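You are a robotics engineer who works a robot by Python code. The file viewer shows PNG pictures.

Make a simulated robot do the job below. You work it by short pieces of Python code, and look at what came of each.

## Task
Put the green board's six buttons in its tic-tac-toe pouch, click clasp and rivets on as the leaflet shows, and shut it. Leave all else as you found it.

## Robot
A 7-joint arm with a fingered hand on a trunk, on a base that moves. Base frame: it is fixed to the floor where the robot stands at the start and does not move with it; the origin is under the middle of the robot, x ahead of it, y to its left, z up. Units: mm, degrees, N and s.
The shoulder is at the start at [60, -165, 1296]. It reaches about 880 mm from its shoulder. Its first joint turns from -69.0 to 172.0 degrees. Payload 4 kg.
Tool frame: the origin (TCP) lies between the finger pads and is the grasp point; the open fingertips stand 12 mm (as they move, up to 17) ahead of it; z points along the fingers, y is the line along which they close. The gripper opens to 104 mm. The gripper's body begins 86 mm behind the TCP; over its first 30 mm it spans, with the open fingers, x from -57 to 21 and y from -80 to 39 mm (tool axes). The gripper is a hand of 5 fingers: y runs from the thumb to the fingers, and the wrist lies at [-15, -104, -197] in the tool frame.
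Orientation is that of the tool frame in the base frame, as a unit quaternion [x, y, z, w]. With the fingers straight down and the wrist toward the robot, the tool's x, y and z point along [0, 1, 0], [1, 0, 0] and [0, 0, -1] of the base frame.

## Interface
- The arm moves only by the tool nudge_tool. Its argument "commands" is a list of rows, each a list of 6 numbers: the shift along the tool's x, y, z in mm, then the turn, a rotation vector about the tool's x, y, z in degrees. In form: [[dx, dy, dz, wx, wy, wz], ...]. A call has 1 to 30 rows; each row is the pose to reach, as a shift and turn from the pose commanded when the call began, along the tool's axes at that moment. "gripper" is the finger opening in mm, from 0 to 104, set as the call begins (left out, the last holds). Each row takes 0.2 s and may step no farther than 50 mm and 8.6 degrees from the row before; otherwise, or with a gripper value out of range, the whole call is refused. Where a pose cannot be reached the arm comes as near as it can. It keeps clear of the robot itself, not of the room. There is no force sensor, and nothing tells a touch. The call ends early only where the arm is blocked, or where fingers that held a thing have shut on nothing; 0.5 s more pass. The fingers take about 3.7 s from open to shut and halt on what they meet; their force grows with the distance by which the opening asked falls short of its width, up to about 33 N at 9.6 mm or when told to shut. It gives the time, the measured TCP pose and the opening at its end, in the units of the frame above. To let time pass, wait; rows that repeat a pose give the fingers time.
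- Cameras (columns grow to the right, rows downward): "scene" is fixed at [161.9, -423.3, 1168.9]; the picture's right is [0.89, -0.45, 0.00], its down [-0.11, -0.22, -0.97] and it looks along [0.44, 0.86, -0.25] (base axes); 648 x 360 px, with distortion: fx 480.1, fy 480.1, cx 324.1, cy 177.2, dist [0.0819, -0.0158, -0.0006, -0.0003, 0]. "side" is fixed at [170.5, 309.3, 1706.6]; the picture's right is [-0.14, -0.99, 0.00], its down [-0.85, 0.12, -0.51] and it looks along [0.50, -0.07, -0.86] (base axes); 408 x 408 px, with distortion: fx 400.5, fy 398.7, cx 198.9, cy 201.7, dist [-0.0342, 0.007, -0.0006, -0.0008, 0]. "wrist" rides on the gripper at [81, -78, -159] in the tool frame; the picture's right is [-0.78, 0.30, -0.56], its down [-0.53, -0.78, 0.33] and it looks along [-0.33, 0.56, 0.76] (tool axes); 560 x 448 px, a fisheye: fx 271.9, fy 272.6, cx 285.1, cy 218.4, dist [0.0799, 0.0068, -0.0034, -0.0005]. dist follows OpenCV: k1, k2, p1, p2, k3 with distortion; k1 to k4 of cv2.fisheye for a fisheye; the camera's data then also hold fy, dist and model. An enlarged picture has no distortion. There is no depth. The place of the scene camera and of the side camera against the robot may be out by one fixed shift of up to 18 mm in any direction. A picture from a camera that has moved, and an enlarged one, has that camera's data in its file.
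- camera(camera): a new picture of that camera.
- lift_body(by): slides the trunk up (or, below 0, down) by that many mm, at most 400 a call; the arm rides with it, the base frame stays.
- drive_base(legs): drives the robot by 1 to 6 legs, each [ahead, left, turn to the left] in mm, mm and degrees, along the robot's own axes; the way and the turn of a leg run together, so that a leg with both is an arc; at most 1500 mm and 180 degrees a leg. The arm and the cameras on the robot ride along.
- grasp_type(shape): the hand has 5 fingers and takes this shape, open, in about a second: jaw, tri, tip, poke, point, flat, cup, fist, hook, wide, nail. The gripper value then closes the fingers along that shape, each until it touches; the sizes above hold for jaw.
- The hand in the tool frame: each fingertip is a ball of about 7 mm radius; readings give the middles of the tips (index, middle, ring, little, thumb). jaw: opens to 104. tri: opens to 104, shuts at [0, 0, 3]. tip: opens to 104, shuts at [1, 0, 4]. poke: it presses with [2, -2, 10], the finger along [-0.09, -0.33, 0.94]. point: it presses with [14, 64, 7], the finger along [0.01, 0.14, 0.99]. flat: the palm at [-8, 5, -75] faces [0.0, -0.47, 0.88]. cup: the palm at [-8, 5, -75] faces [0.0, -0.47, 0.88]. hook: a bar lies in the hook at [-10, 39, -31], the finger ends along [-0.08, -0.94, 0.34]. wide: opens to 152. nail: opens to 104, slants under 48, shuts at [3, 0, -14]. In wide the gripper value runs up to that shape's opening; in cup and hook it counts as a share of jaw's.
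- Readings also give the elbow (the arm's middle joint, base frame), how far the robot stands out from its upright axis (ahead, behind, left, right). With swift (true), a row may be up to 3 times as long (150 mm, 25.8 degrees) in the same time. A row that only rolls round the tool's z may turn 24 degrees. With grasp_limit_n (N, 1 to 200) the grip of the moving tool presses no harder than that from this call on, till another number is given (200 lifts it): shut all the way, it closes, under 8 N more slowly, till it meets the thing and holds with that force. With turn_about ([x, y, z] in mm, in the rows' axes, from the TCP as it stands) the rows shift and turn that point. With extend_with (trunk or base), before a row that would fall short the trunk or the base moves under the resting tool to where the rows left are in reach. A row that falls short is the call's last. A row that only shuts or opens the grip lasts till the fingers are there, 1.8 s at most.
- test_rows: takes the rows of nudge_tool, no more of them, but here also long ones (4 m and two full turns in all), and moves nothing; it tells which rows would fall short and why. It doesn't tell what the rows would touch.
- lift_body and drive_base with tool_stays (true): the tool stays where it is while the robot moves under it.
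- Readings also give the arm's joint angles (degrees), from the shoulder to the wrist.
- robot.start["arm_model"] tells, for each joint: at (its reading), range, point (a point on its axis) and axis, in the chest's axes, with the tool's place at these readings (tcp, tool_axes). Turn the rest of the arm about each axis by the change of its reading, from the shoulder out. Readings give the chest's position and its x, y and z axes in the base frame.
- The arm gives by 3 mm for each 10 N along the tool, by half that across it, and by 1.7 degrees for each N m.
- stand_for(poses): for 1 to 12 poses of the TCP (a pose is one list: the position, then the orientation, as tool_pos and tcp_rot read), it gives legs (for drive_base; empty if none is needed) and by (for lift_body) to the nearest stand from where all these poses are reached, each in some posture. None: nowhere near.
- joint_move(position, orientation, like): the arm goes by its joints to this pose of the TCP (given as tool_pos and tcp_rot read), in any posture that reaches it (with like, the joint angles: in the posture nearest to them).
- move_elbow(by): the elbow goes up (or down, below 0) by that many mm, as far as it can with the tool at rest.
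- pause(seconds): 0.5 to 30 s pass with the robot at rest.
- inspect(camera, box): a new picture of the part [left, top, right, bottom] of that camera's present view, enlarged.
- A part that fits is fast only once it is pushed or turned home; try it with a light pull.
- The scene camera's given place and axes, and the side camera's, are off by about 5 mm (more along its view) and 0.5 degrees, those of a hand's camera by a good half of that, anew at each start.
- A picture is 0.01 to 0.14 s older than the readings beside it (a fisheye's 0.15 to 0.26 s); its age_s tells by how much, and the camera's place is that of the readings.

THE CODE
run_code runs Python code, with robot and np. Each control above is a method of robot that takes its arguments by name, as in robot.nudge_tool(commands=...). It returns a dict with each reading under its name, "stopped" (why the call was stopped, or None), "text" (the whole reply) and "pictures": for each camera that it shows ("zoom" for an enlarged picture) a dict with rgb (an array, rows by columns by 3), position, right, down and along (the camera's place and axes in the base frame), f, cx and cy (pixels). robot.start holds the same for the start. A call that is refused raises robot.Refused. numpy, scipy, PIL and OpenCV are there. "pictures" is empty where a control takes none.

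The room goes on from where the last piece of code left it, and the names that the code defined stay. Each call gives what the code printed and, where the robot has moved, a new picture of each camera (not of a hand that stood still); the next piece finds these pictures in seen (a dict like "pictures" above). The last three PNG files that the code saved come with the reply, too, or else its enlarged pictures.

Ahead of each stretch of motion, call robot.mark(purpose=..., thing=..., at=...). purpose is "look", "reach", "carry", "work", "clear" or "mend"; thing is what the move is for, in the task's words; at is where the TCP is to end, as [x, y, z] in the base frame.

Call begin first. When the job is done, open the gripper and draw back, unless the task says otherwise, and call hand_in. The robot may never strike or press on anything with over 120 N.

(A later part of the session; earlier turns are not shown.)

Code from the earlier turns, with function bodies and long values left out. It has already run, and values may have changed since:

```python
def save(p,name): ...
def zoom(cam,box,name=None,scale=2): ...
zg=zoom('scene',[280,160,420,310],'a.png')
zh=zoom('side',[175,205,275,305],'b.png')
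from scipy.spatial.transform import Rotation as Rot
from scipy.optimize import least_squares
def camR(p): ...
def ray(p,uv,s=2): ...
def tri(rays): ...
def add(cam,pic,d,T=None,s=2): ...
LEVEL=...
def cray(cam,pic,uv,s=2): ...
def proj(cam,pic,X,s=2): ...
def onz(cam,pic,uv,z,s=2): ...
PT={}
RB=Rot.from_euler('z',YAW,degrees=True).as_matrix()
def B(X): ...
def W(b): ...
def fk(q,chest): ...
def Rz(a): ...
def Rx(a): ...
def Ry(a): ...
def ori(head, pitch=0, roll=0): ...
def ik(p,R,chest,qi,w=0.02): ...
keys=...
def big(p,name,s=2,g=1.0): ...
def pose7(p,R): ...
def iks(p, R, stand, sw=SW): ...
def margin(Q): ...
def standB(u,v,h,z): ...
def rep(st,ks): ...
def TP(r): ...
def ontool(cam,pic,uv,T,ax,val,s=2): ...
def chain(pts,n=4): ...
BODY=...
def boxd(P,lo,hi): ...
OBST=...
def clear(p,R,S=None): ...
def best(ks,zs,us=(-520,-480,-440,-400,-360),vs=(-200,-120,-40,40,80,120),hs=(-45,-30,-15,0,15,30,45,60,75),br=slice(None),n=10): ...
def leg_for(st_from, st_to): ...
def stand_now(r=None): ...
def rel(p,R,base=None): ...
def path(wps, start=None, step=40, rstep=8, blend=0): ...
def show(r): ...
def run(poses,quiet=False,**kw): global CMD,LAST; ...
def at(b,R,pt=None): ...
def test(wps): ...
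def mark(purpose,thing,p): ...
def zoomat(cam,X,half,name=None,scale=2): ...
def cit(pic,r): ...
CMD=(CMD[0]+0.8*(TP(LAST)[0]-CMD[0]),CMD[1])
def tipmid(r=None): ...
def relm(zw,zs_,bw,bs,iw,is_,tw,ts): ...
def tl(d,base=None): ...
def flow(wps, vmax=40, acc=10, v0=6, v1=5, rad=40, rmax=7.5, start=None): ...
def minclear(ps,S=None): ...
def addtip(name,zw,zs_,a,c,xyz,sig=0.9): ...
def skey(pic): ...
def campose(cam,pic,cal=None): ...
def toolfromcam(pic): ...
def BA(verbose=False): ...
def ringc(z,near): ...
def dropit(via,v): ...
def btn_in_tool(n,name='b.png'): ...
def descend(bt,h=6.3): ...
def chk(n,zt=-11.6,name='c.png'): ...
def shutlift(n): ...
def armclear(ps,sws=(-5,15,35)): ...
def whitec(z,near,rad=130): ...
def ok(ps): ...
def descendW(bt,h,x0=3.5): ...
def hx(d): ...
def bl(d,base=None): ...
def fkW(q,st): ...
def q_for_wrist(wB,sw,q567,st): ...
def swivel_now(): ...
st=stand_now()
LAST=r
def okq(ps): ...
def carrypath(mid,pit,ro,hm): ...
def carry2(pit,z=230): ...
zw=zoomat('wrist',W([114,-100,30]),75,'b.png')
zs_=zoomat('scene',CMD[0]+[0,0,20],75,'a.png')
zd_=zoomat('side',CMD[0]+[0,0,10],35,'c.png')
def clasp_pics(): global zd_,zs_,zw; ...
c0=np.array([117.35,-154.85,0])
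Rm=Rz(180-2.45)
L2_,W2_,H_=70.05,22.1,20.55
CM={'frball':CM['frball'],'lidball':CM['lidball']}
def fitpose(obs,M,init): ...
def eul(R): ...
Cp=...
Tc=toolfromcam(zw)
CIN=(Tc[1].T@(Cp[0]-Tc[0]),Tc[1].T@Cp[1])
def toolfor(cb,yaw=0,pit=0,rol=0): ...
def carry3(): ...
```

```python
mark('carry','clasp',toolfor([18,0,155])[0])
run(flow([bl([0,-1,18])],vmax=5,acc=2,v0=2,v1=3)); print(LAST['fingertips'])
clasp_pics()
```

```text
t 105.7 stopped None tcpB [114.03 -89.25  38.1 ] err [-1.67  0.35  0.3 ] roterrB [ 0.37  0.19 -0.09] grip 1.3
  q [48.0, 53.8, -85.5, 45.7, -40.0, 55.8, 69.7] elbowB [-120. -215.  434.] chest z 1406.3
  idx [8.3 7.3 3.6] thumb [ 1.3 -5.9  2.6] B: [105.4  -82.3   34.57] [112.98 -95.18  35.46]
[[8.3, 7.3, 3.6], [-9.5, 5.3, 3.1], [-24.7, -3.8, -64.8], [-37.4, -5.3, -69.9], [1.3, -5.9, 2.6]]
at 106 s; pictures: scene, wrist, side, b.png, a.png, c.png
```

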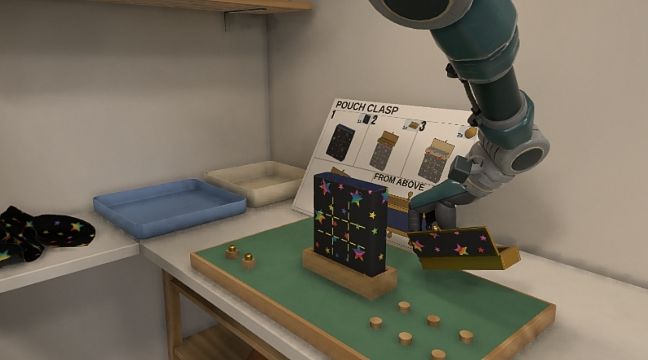

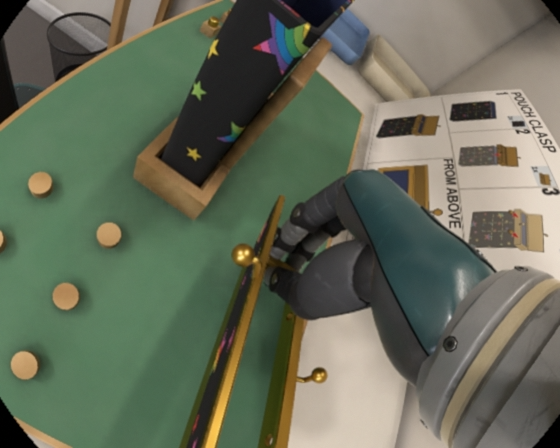

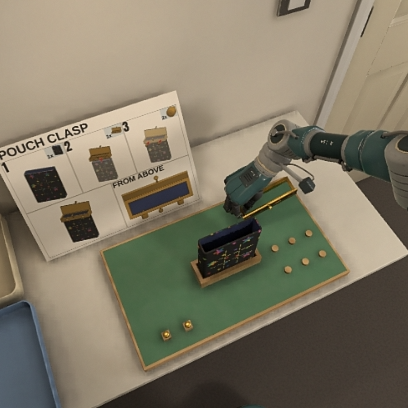

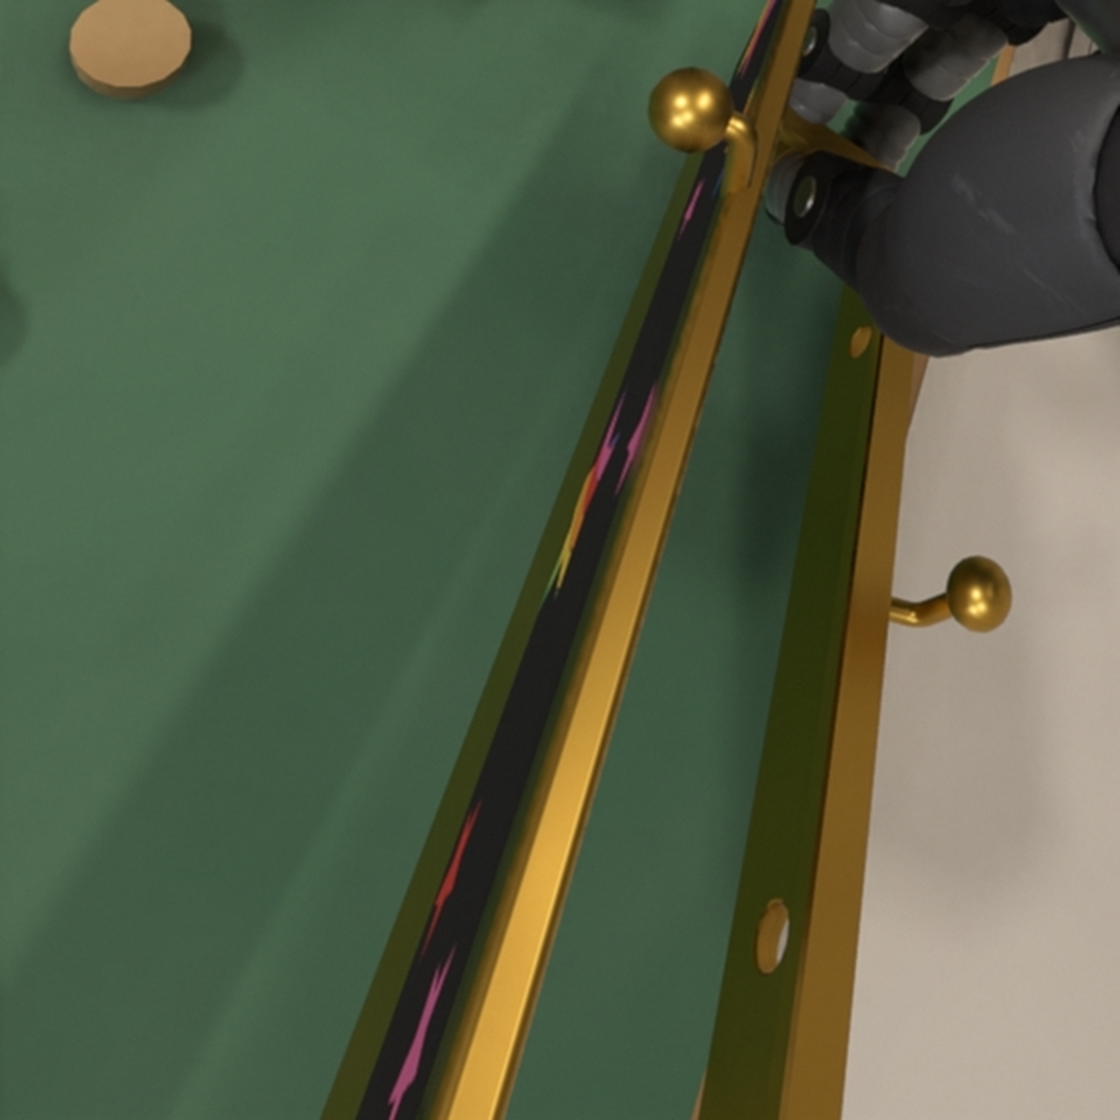

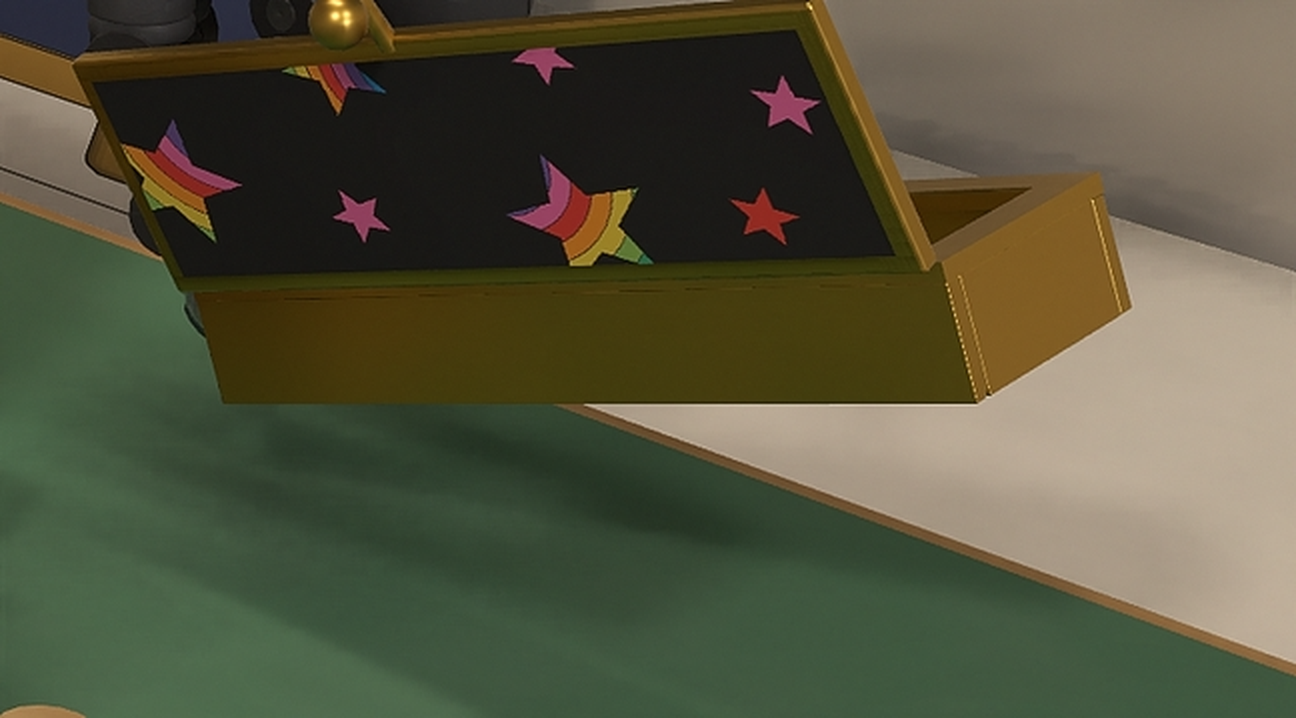

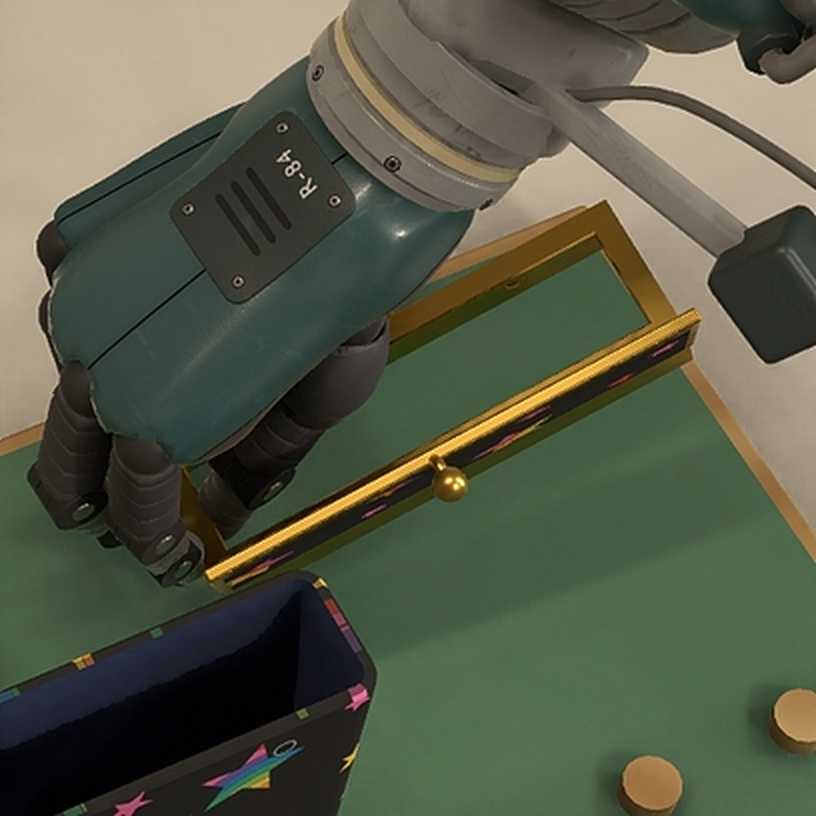

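```python
def inhand(Cp,zw):
    global CIN
    Tc=toolfromcam(zw); CIN=(Tc[1].T@(Cp[0]-Tc[0]),Tc[1].T@Cp[1]); print('clasp B',B(Cp[0]),eul(Cp[1]),'in hand',CIN[0],Rot.from_matrix(Rx(180)@CIN[1]).as_euler('ZYX',degrees=True))
    print([CIN[1].T@(t-CIN[0]) for t in np.array(LAST['fingertips'])[[0,1,4]]])
Cp=fitpose([('wrist',zw,dict(frball=(980,594),lidball=(691,109))),('scene',zs_,dict(lidball=(336,19),BRb=(225,403),BLb=(978,404),FLb=(1133,305),FLt=(1099,172))),('side',zd_,dict(lidball=(450,483),FLt=(605,199),FLi=(597,232)))],CM,Cp)
inhand(Cp,zw)
def onplane(cam,z,uv,C,ax,val): return ontool(cam,z,uv,C,ax,val)
print('holes',onplane('wrist',zw,(861,342),Cp,0,-19.1),onplane('wrist',zw,(772,936),Cp,0,-19.1),onplane('wrist',zw,(777,899),Cp,0,-19.1),onplane('wrist',zw,(768,973),Cp,0,-19.1))
for w in [toolfor([18,0,168]),toolfor([18,0,152],0,0,-3)]: keys['x']=(B(w[0]),w[1]); print(B(w[0]).round(0),end=''); rep(st,['x'])
```

```text
res [('wr', 'frball', 0.6), ('wr', 'lidball', 1.0), ('sc', 'lidball', 0.6), ('sc', 'BRb', 0.4), ('sc', 'BLb', 0.4), ('sc', 'FLb', 0.1), ('sc', 'FLt', 0.0), ('si', 'lidball', 0.4), ('si', 'FLt', 0.2), ('si', 'FLi', 0.5)]
clasp B [ 113.18 -157.78   45.54] [177.93   2.58  20.02] in hand [  4.79 -67.94  -8.16] [-4.43  2.68 20.3 ]
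[array([  9.86, -74.03,  15.33]), array([ -8.05, -73.56,  14.8 ]), array([  1.82, -61.98,  11.54])]
holes [-19.1  -39.88   9.13] [-19.1   39.87   9.87] [-19.1   36.64   9.72] [-19.1   42.96  10.21]
[ 19. -67. 184.]x         ..0012110.....................011200.|..0012110............................ [   9.  -11.   10.  102.  108.  102. -103.]
[ 19. -66. 171.]x         ..0012210.....................001210.|..0012210............................ [   8.  -11.    9.   99.  105.  101. -100.]
at 106 s; pictures: none, as the robot has not moved
```

```python
TRI=np.concatenate([BODY,chain([[12,28,-74,10],[10,28,-34,9.5],[9,17,-11,8.5],[8,7,4,7]]),chain([[0,-35,-90,17],[0,-38,-52,13],[1,-20,-15,10],[1,-6,3,8]]),chain([[-8,31,-72,9],[-9,32,-29,9.5],[-9,6,4,8]]),chain([[-29,27,-75,9],[-28,26,-33,9.5],[-26,2,-36,9],[-25,-8,-52,8]]),chain([[-48,20,-78,9],[-45,17,-43,9],[-40,0,-43,9],[-36,-9,-58,8]])])
cl=np.concatenate([chain([np.r_[CM[a],0] for a in ['FLb','FRb','BRb','BLb','FLb']],8),[np.r_[CM['lidball'],5]]]); cl[:,:3]=cl[:,:3]@CIN[1].T+CIN[0]
OBST.pop('clasp')
wps=[bl([0,-20,90])]+[toolfor(c,yw,0,tilt) for yw,c,tilt in [(205,[115,-175,200],20),(235,[105,-140,225],20),(270,[90,-100,230],20),(305,[60,-55,222],16),(335,[35,-20,205],9),(358,[19,0,188],2),(360,[19,0,174],0)]]
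ps=flow(wps,vmax=32,acc=7,v0=7,v1=3,rad=22,rmax=7.5); print(len(ps),minclear(ps,np.concatenate([TRI,cl])),armclear(ps,(90,110,130)))
assert ok(ps[1::2][:29])
run(ps[:30],quiet=True)
if len(ps)>30: run(ps[30:])
clasp_pics()
```

```text
32 {'pouch': 14.3, 'holder': 51.0, 'rv1': 196.7, 'rv2': 173.7, 'rest': 47.0, 'leaf': 100.6} {'pouch': 129, 'holder': 206, 'rv1': 277, 'rv2': 268, 'rest': 160, 'leaf': 205, 'table': 190}
would fall short: row 16 (row 16: joint 7 at its end (1 is at the shoulder); short by 4.0 mm and 141.0 degrees; another posture of the arm reaches the last pose; with extend_with the robot looks for a place from which the rows are in reach)
fingertips at the last pose, as now bent (base frame): [[542.0, 135.0, 1017.0], [524.0, 129.0, 1017.0], [497.0, 154.0, 1077.0], [485.0, 153.0, 1081.0], [530.0, 144.0, 1014.0]]
Traceback (most recent call last):
  File "code76", line 7, in <module>
    assert ok(ps[1::2][:29])
           ~~^^^^^^^^^^^^^^^
AssertionError
at 106 s; pictures: scene, wrist, side
```

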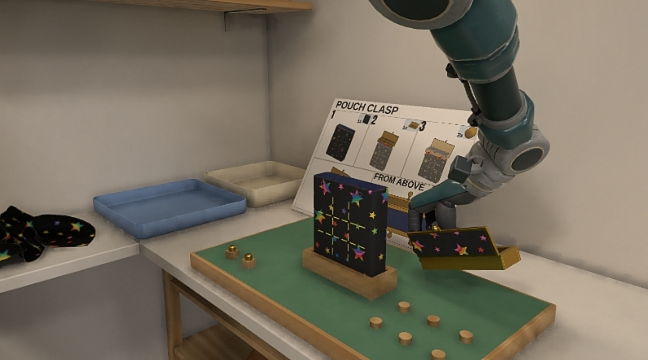

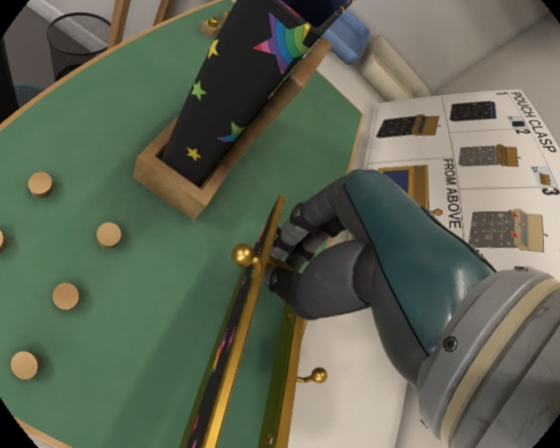

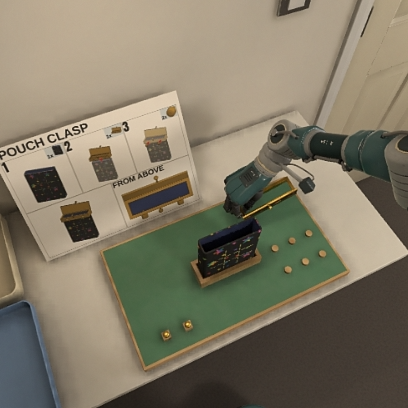

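```python
def rels(ps):
    out=[];prev=np.zeros(3)
    for w in ps:
        r=np.array(rel(*w)); v=r[3:]; a=np.linalg.norm(v)
        if a>90:
            v2=v*(a-360)/a
            if np.linalg.norm(v2-prev)<np.linalg.norm(v-prev): v=v2
        prev=v; out.append([float(x) for x in np.r_[r[:3],v]])
    return out
def ok(ps):
    t=robot.test_rows(commands=rels(ps))['text']
    if not t.startswith('every'): print(t)
    return t.startswith('every')
print([round(np.linalg.norm(r[3:])) for r in rels(ps)])
assert ok(ps[1::2])
k=28; assert np.linalg.norm(rels(ps)[k-1][3:])<178
run(ps[:k],quiet=True); run(ps[k:])
clasp_pics()
```

```text
[0, 0, 0, 0, 3, 9, 17, 24, 32, 39, 46, 54, 61, 69, 76, 84, 91, 98, 106, 113, 121, 128, 135, 142, 150, 157, 164, 171, 176, 180, 182, 182]
t 112.9 stopped None tcpB [ 19.05 -64.8  190.3 ] err [-0.8   1.9   0.28] roterrB [-0.03 -0.1  -0.29] grip 0.1
  q [84.2, 43.7, -126.1, 102.9, -113.6, 109.5, -5.9] elbowB [ -50. -150.  538.] chest z 1405.4
  idx [8.  6.  2.6] thumb [-0.9 -6.7  2.8] B: [ 27.58 -70.64 190.11] [ 17.81 -59.59 185.31]
at 113 s; pictures: scene, wrist, side, b.png, a.png, c.png
```

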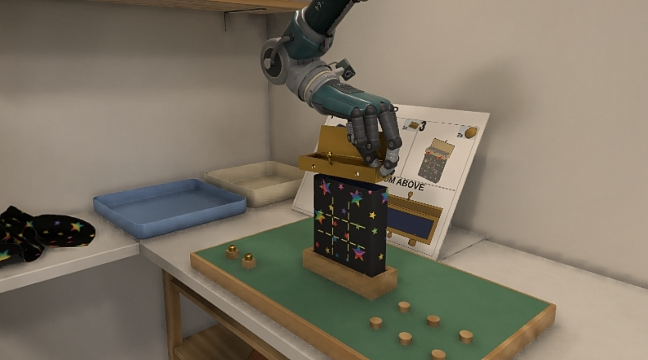

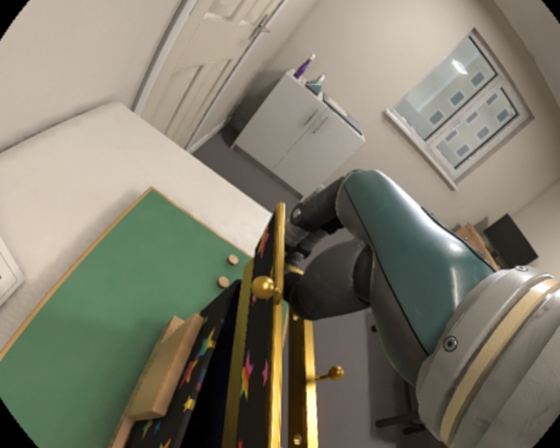

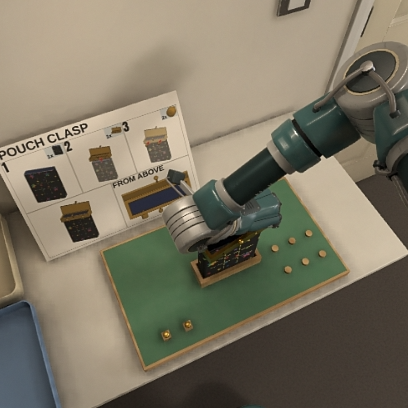

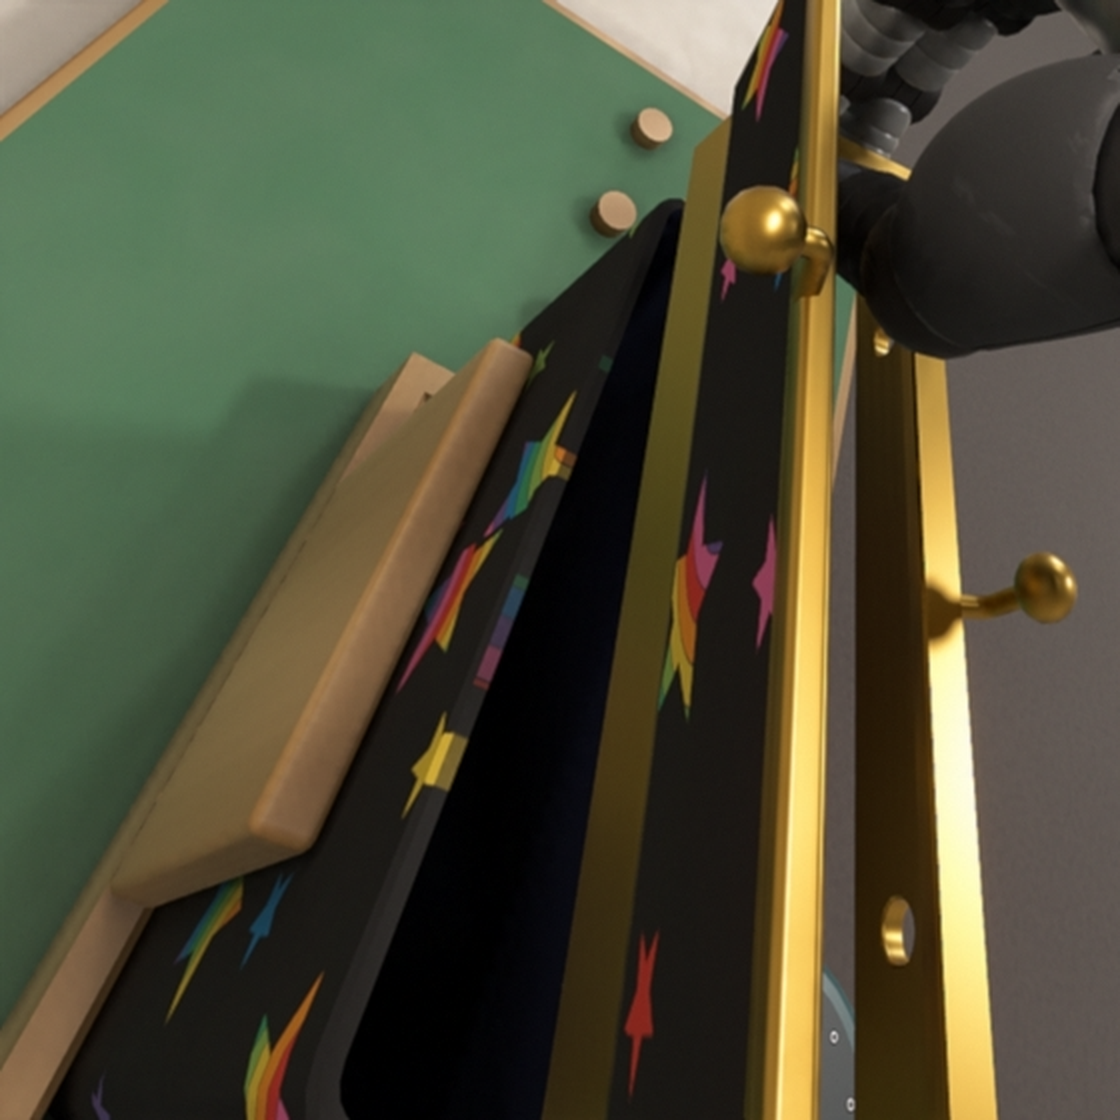

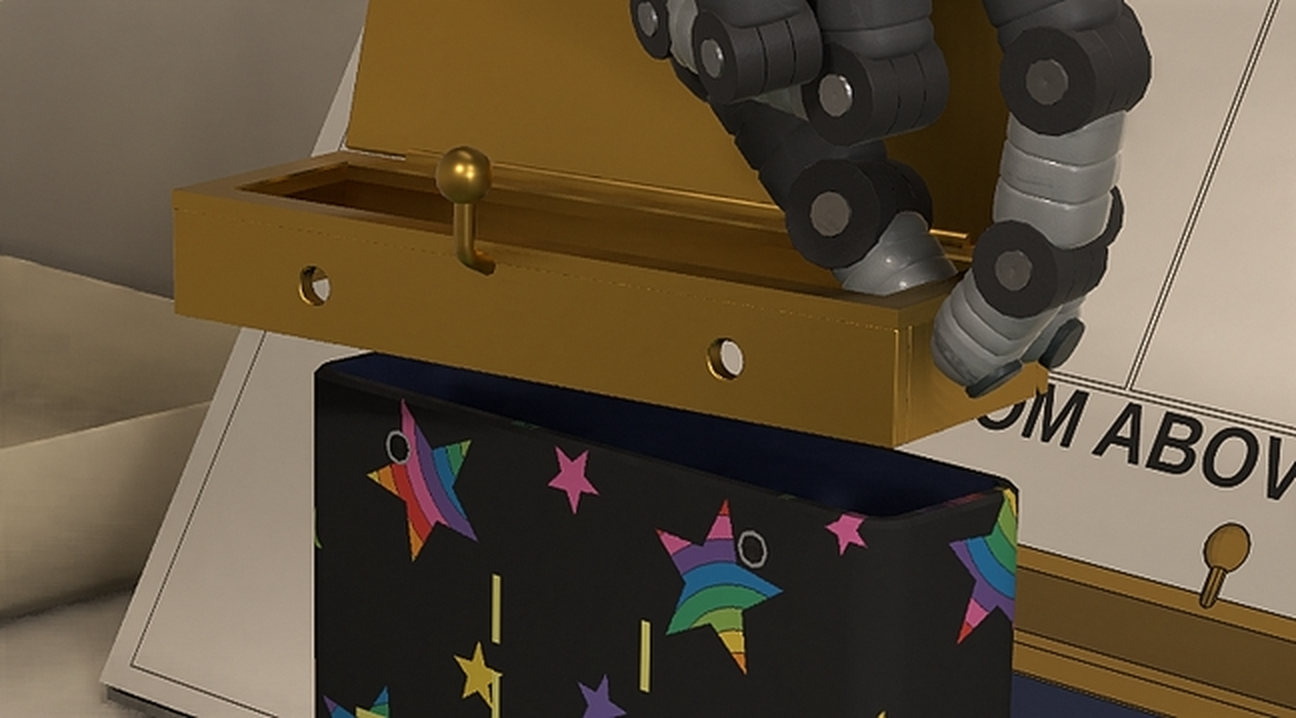

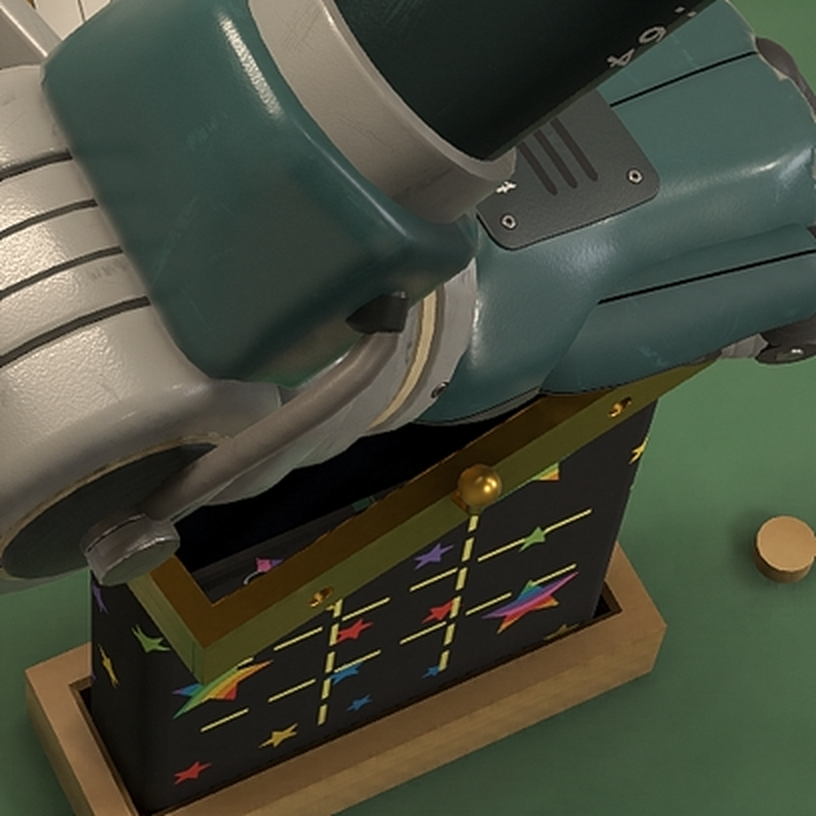

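```python
CM['hL']=np.array([-22.1,40,9.6]);CM['hR']=np.array([-22.1,-40,9.6])
Cp=fitpose([('scene',zs_,dict(frball=(463,173),FLt=(172,190),FLb=(175,312),FRb=(895,447),FRt=(897,308),hL=(314,285),hR=(725,358),FLi=(237,187))),('side',zd_,dict(frball=(480,485),FLt=(203,648),FLb=(208,682),FLi=(214,607),hL=(321,598),hR=(621,407)))],CM,(W([19,0,174]),RB))
inhand(Cp,zw); print(LAST['fingertips'])
print(proj('wrist',zw,[Cp[0]+Cp[1]@CM[k] for k in ('frball','lidball','BRb')]),'obs (1046,587) (763,229) (694,153)', proj('wrist',zw,[PT['rimy'],PT['rimo']]),'obs (448,762) (566,464)')
print(proj('scene',zs_,[PT['eL'],PT['eR']]),'obs (398,446) (752,549)')
print([onplane('scene',zs_,uv,Cp,0,-22.1) for uv in [(314,285),(725,358),(725,337),(725,379)]])
print([B(onz('side',zh,uv,PT['gFL'][2]+159)) for uv in [(187,300),(228,385),(260,394),(660,222),(703,185),(663,115),(620,101),(220,268)]])
for w in [toolfor([18,0,168]),toolfor([18,0,152],0,0,-3)]: keys['x']=(B(w[0]),w[1]); print(B(w[0]).round(0),end=''); rep(st,['x'])
```

```text
res [('sc', 'frball', 0.3), ('sc', 'FLt', 0.2), ('sc', 'FLb', 0.3), ('sc', 'FRb', 0.3), ('sc', 'FRt', 0.4), ('sc', 'hL', 0.6), ('sc', 'hR', 0.6), ('sc', 'FLi', 0.8), ('si', 'frball', 0.2), ('si', 'FLt', 0.3), ('si', 'FLb', 1.3), ('si', 'FLi', 0.7), ('si', 'hL', 0.8), ('si', 'hR', 0.6)]
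clasp B [  5.96   0.19 173.72] [ 8.82  0.67 -0.43] in hand [ -7.64 -67.47  -7.47] [ 4.3   0.23 20.1 ]
[array([ 10.12, -73.35,  16.16]), array([ -6.5 , -72.4 ,  14.25]), array([  2.2 , -60.91,  11.36])]
[[8.0, 6.0, 2.6], [-8.7, 5.7, 4.0], [-24.7, -3.8, -64.8], [-37.4, -5.3, -69.9], [-0.9, -6.7, 2.8]]
[[1039.44  585.44]
 [ 749.06  208.43]
 [ 696.75  146.81]] obs (1046,587) (763,229) (694,153) [[451.1  767.57]
 [566.05 466.68]] obs (448,762) (566,464)
[[397.72 446.5 ]
 [751.3  548.01]] obs (398,446) (752,549)
[array([-22.1 ,  39.98,   8.94]), array([-22.1 , -39.98,   8.94]), array([-22.1 , -39.9 ,  12.17]), array([-22.1 , -40.07,   5.7 ])]
[array([ 31.42,  65.71, 159.  ]), array([  6.56,  66.14, 159.  ]), array([  1.16,  60.08, 159.  ]), array([  1.41, -50.76, 159.  ]), array([  6.  , -65.65, 159.  ]), array([ 27.81, -66.24, 159.  ]), array([ 35.99, -58.23, 159.  ]), array([ 35.94,  54.63, 159.  ])]
[ 21. -66. 184.]x         ..01110.......................011210.|..01110.............................. [  90.   38. -136.   97. -101.  102.   -1.]
[ 21. -65. 172.]x         ..011100......................001210.|..011100............................. [  86.   36. -135.   94. -101.  104.   -0.]
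at 113 s; pictures: none, as the robot has not moved
```

```python
CM['hL'][2]=CM['hR'][2]=8.95
def cmd_for(Cp,cb,yaw=0,pit=0,rol=0):
    Rc=RB@Rot.from_euler('ZYX',[yaw,pit,rol],degrees=True).as_matrix(); D=Rc@Cp[1].T
    return (W(cb)+D@(CMD[0]-Cp[0]),D@CMD[1])
tg=cmd_for(Cp,[18.3,0,165.5],0,0,0)
run(flow([tg],vmax=8,acc=3,v0=4,v1=2,rmax=3.5)); print(LAST['fingertips'])
clasp_pics()
```

```text
t 114.2 stopped None tcpB [ 19.86 -68.38 183.  ] err [-1.73 -0.03  1.68] roterrB [-0.11  0.12 -0.23] grip 0.1
  q [82.1, 43.2, -123.5, 97.3, -108.4, 109.5, -3.0] elbowB [ -49. -146.  530.] chest z 1405.4
  idx [8.3 6.3 3. ] thumb [-0.9 -6.7  2.8] B: [ 27.68 -75.89 182.56] [ 19.47 -63.01 178.04]
[[8.3, 6.3, 3.0], [-7.9, 7.0, 3.4], [-24.7, -3.8, -64.8], [-37.4, -5.3, -69.9], [-0.9, -6.7, 2.8]]
at 114 s; pictures: scene, wrist, side, b.png, a.png, c.png
```

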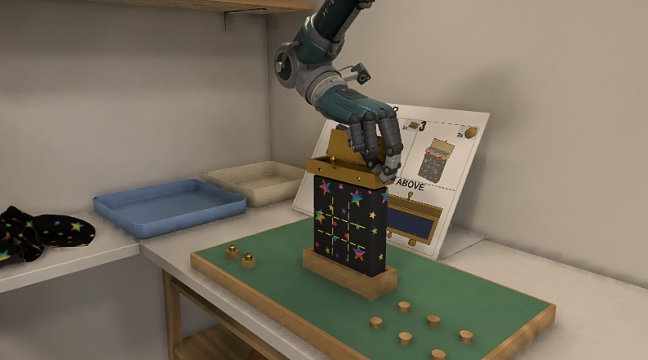

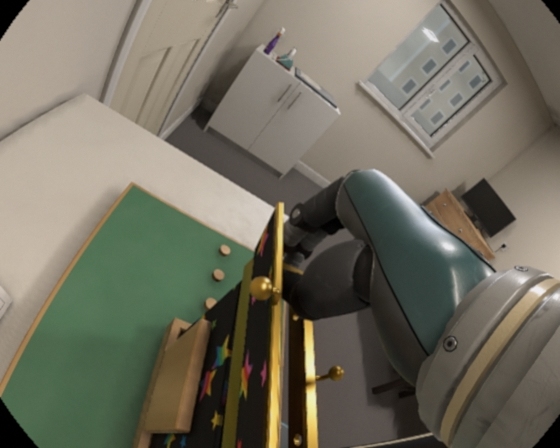

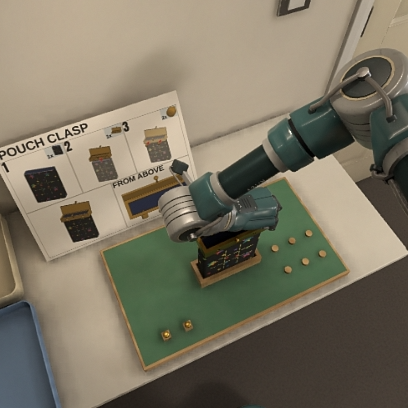

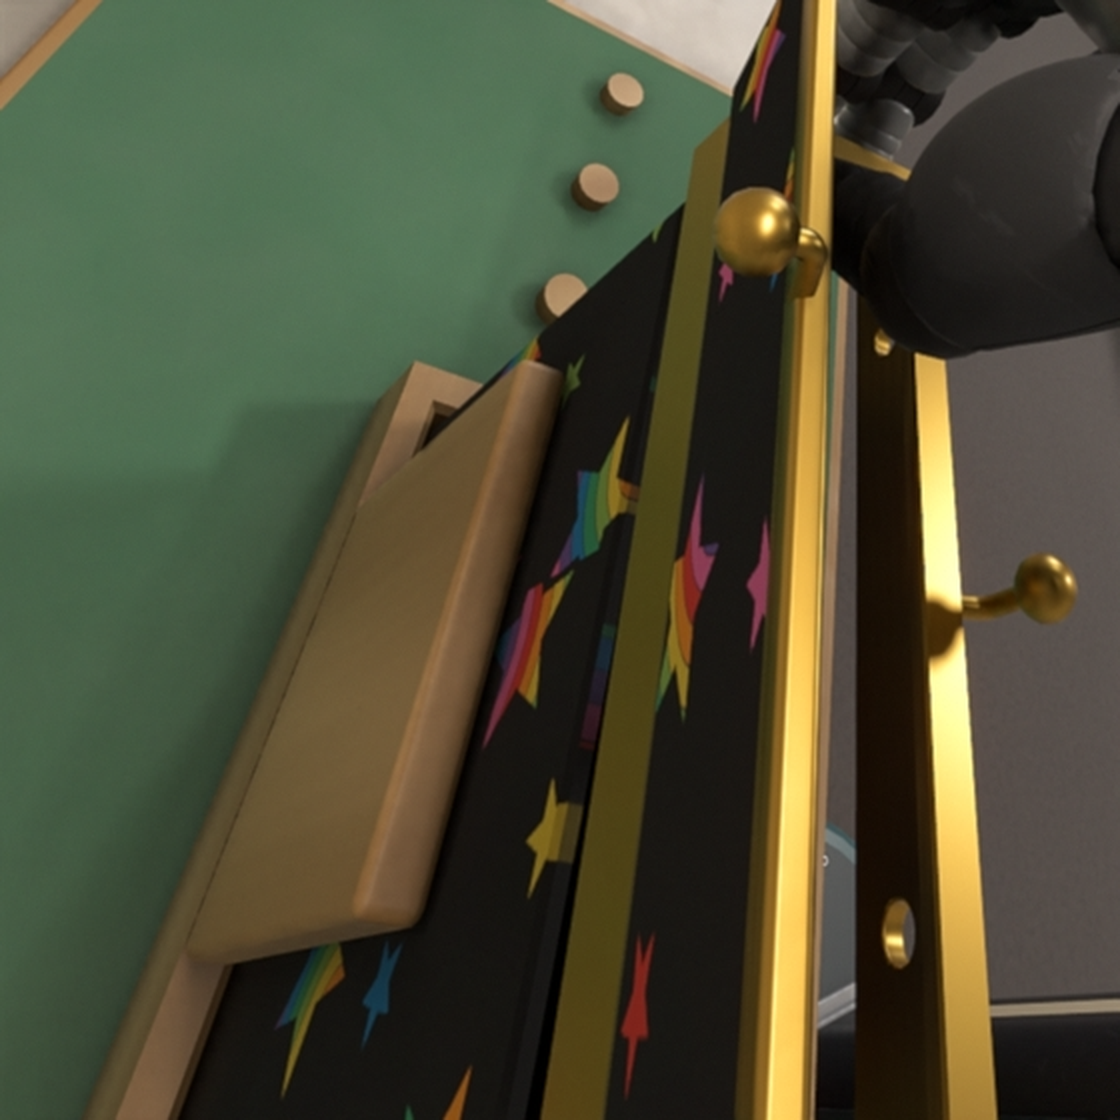

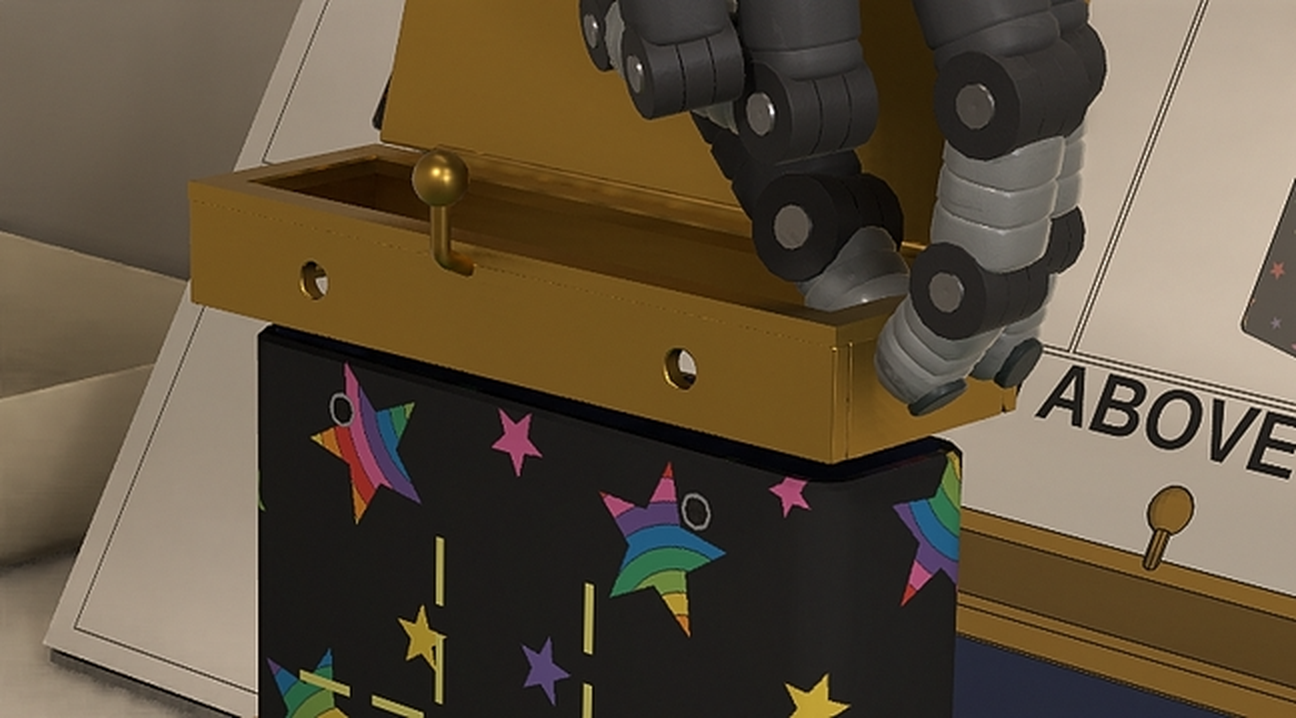

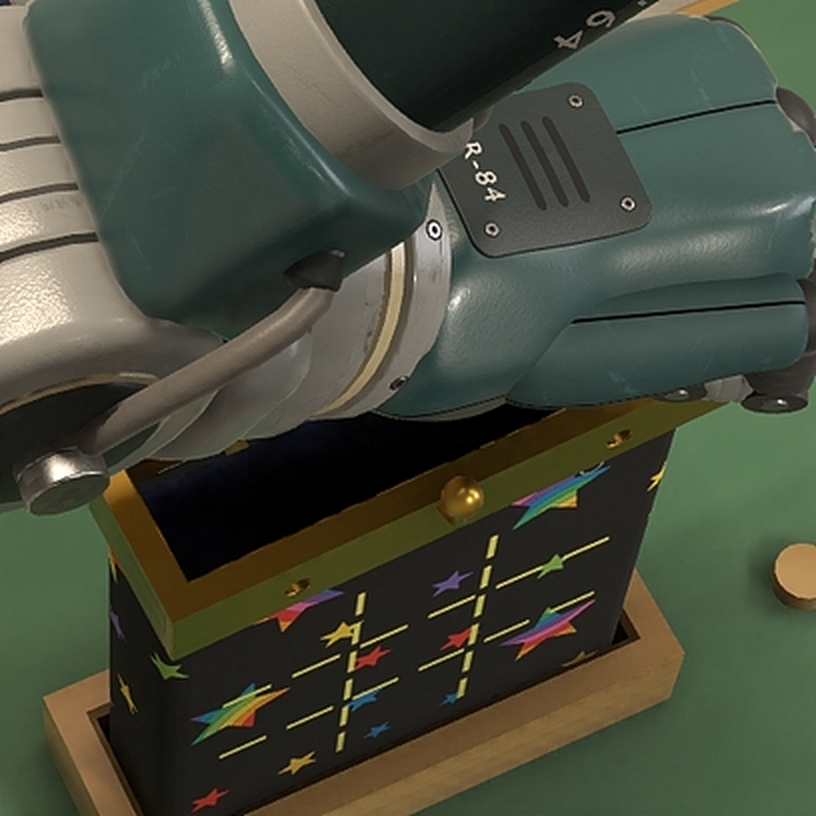

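```python
print(proj('side',zd_,[PT['purple'],PT['red'],PT['red2']]),'obs (452,582) (373,658) (209,799)')
add('side',zd_,dict(purple=(452,582),red=(373,658),red2=(209,799)));add('scene',zs_,dict(eL=(341,409),eR=(695,511),pink=(516,439),purple=(545,670)))
add('wrist',zw,dict(p3=(625,91),p2=(598,184),rimy=(571,833),hBR=(416,361)));add('scene',zg,dict(hBR=(875,524)));LEVEL[3].append('hBR')
BA()
obs=[('scene',zs_,dict(frball=(440,177),FLt=(188,181),FLb=(191,300),FRb=(832,463),FRt=(834,325),hL=(314,280),hR=(681,368),FLi=(254,179),BRb=(1015,406))),('side',zd_,dict(frball=(462,496),FLt=(174,620),FLb=(182,655),FLi=(188,580),hL=(297,587),hR=(618,438)))]
Cp=fitpose(obs,CM,(W([19,0,166]),RB)); inhand(Cp,zw)
Cp=fitpose(obs+[('wrist',zw,dict(frball=(1046,588),BRb=(694,153)))],CM,Cp); inhand(Cp,zw)
print('back bottom edge',[B(onz('wrist',zw,uv,Cp[0][2])) for uv in [(694,153),(616,624),(543,1119)]])
print('pouch back rim',[B(onz('wrist',zw,uv,PT['rimy'][2]-1)) for uv in [(561,802),(555,860),(618,483),(603,628)]], B(PT['rimy']))
```

```text
[[449.44 582.28]
 [371.4  657.4 ]
 [208.45 799.04]] obs (452,582) (373,658) (209,799)
{'scene': array([-3.26, -9.1 ,  1.7 , -0.01, -0.36, -0.37]), 'side': array([-5.52,  1.01, -8.42,  0.43, -0.05, -0.04]), 'wrist': array([ 1.8 , -0.05, -0.26,  0.19,  0.06,  0.13])} cost 94.1581851138624 origin [494.89 197.48 827.78] yaw 16.73336746303448 bad []
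res [('sc', 'frball', 0.0), ('sc', 'FLt', 0.3), ('sc', 'FLb', 0.0), ('sc', 'FRb', 0.1), ('sc', 'FRt', 0.4), ('sc', 'hL', 0.3), ('sc', 'hR', 0.2), ('sc', 'FLi', 0.9), ('sc', 'BRb', 0.2), ('si', 'frball', 0.3), ('si', 'FLt', 0.2), ('si', 'FLb', 2.3), ('si', 'FLi', 0.2), ('si', 'hL', 0.5), ('si', 'hR', 0.6)]
clasp B [ 15.78  -0.72 166.03] [ 1.45 -0.3  -0.19] in hand [ -8.96 -67.04  -7.73] [ 5.24 -0.58 19.83]
[array([ 10.38, -73.87,  15.12]), array([ -5.82, -73.21,  14.63]), array([  2.41, -60.8 ,  10.7 ])]
res [('sc', 'frball', 0.1), ('sc', 'FLt', 0.2), ('sc', 'FLb', 0.2), ('sc', 'FRb', 0.1), ('sc', 'FRt', 0.5), ('sc', 'hL', 0.3), ('sc', 'hR', 0.2), ('sc', 'FLi', 1.0), ('sc', 'BRb', 0.3), ('si', 'frball', 0.1), ('si', 'FLt', 0.3), ('si', 'FLb', 2.4), ('si', 'FLi', 0.3), ('si', 'hL', 0.4), ('si', 'hR', 0.5), ('wr', 'frball', 0.4), ('wr', 'BRb', 1.3)]
clasp B [ 15.83  -0.52 165.87] [ 1.54 -0.09 -0.13] in hand [ -8.93 -67.29  -7.64] [ 5.4  -0.42 19.89]
[array([ 10.15, -74.06,  15.4 ]), array([ -6.05, -73.38,  14.85]), array([  2.21, -60.99,  10.94])]
back bottom edge [array([ 40.11, -68.41, 165.87]), array([ 38.22,  12.34, 165.87]), array([ 36.2 ,  56.12, 165.87])]
pouch back rim [array([ 37.08,  29.96, 156.91]), array([ 36.36,  35.43, 156.91]), array([ 38.1 ,  -8.87, 156.91]), array([ 35.92,  10.48, 156.91])] [ 35.13  32.7  157.91]
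at 114 s; pictures: none, as the robot has not moved
```

```python
tg=cmd_for(Cp,[18.3,0,161.5],0.1,0,0)
run(path([tg],step=2,rstep=0.6)); 
clasp_pics()
```

```text
t 115.1 stopped None tcpB [ 21.23 -66.73 178.02] err [-0.96  1.33  1.21] roterrB [-0.11 -0.08  0.06] grip 0.1
  q [81.3, 42.6, -123.1, 95.5, -107.7, 109.1, -2.9] elbowB [ -50. -141.  525.] chest z 1405.4
  idx [10.5  5.4  3. ] thumb [-1.8 -6.8  1.7] B: [ 31.17 -73.75 177.33] [ 20.07 -60.79 174.05]
at 115 s; pictures: scene, wrist, side, b.png, a.png, c.png
```

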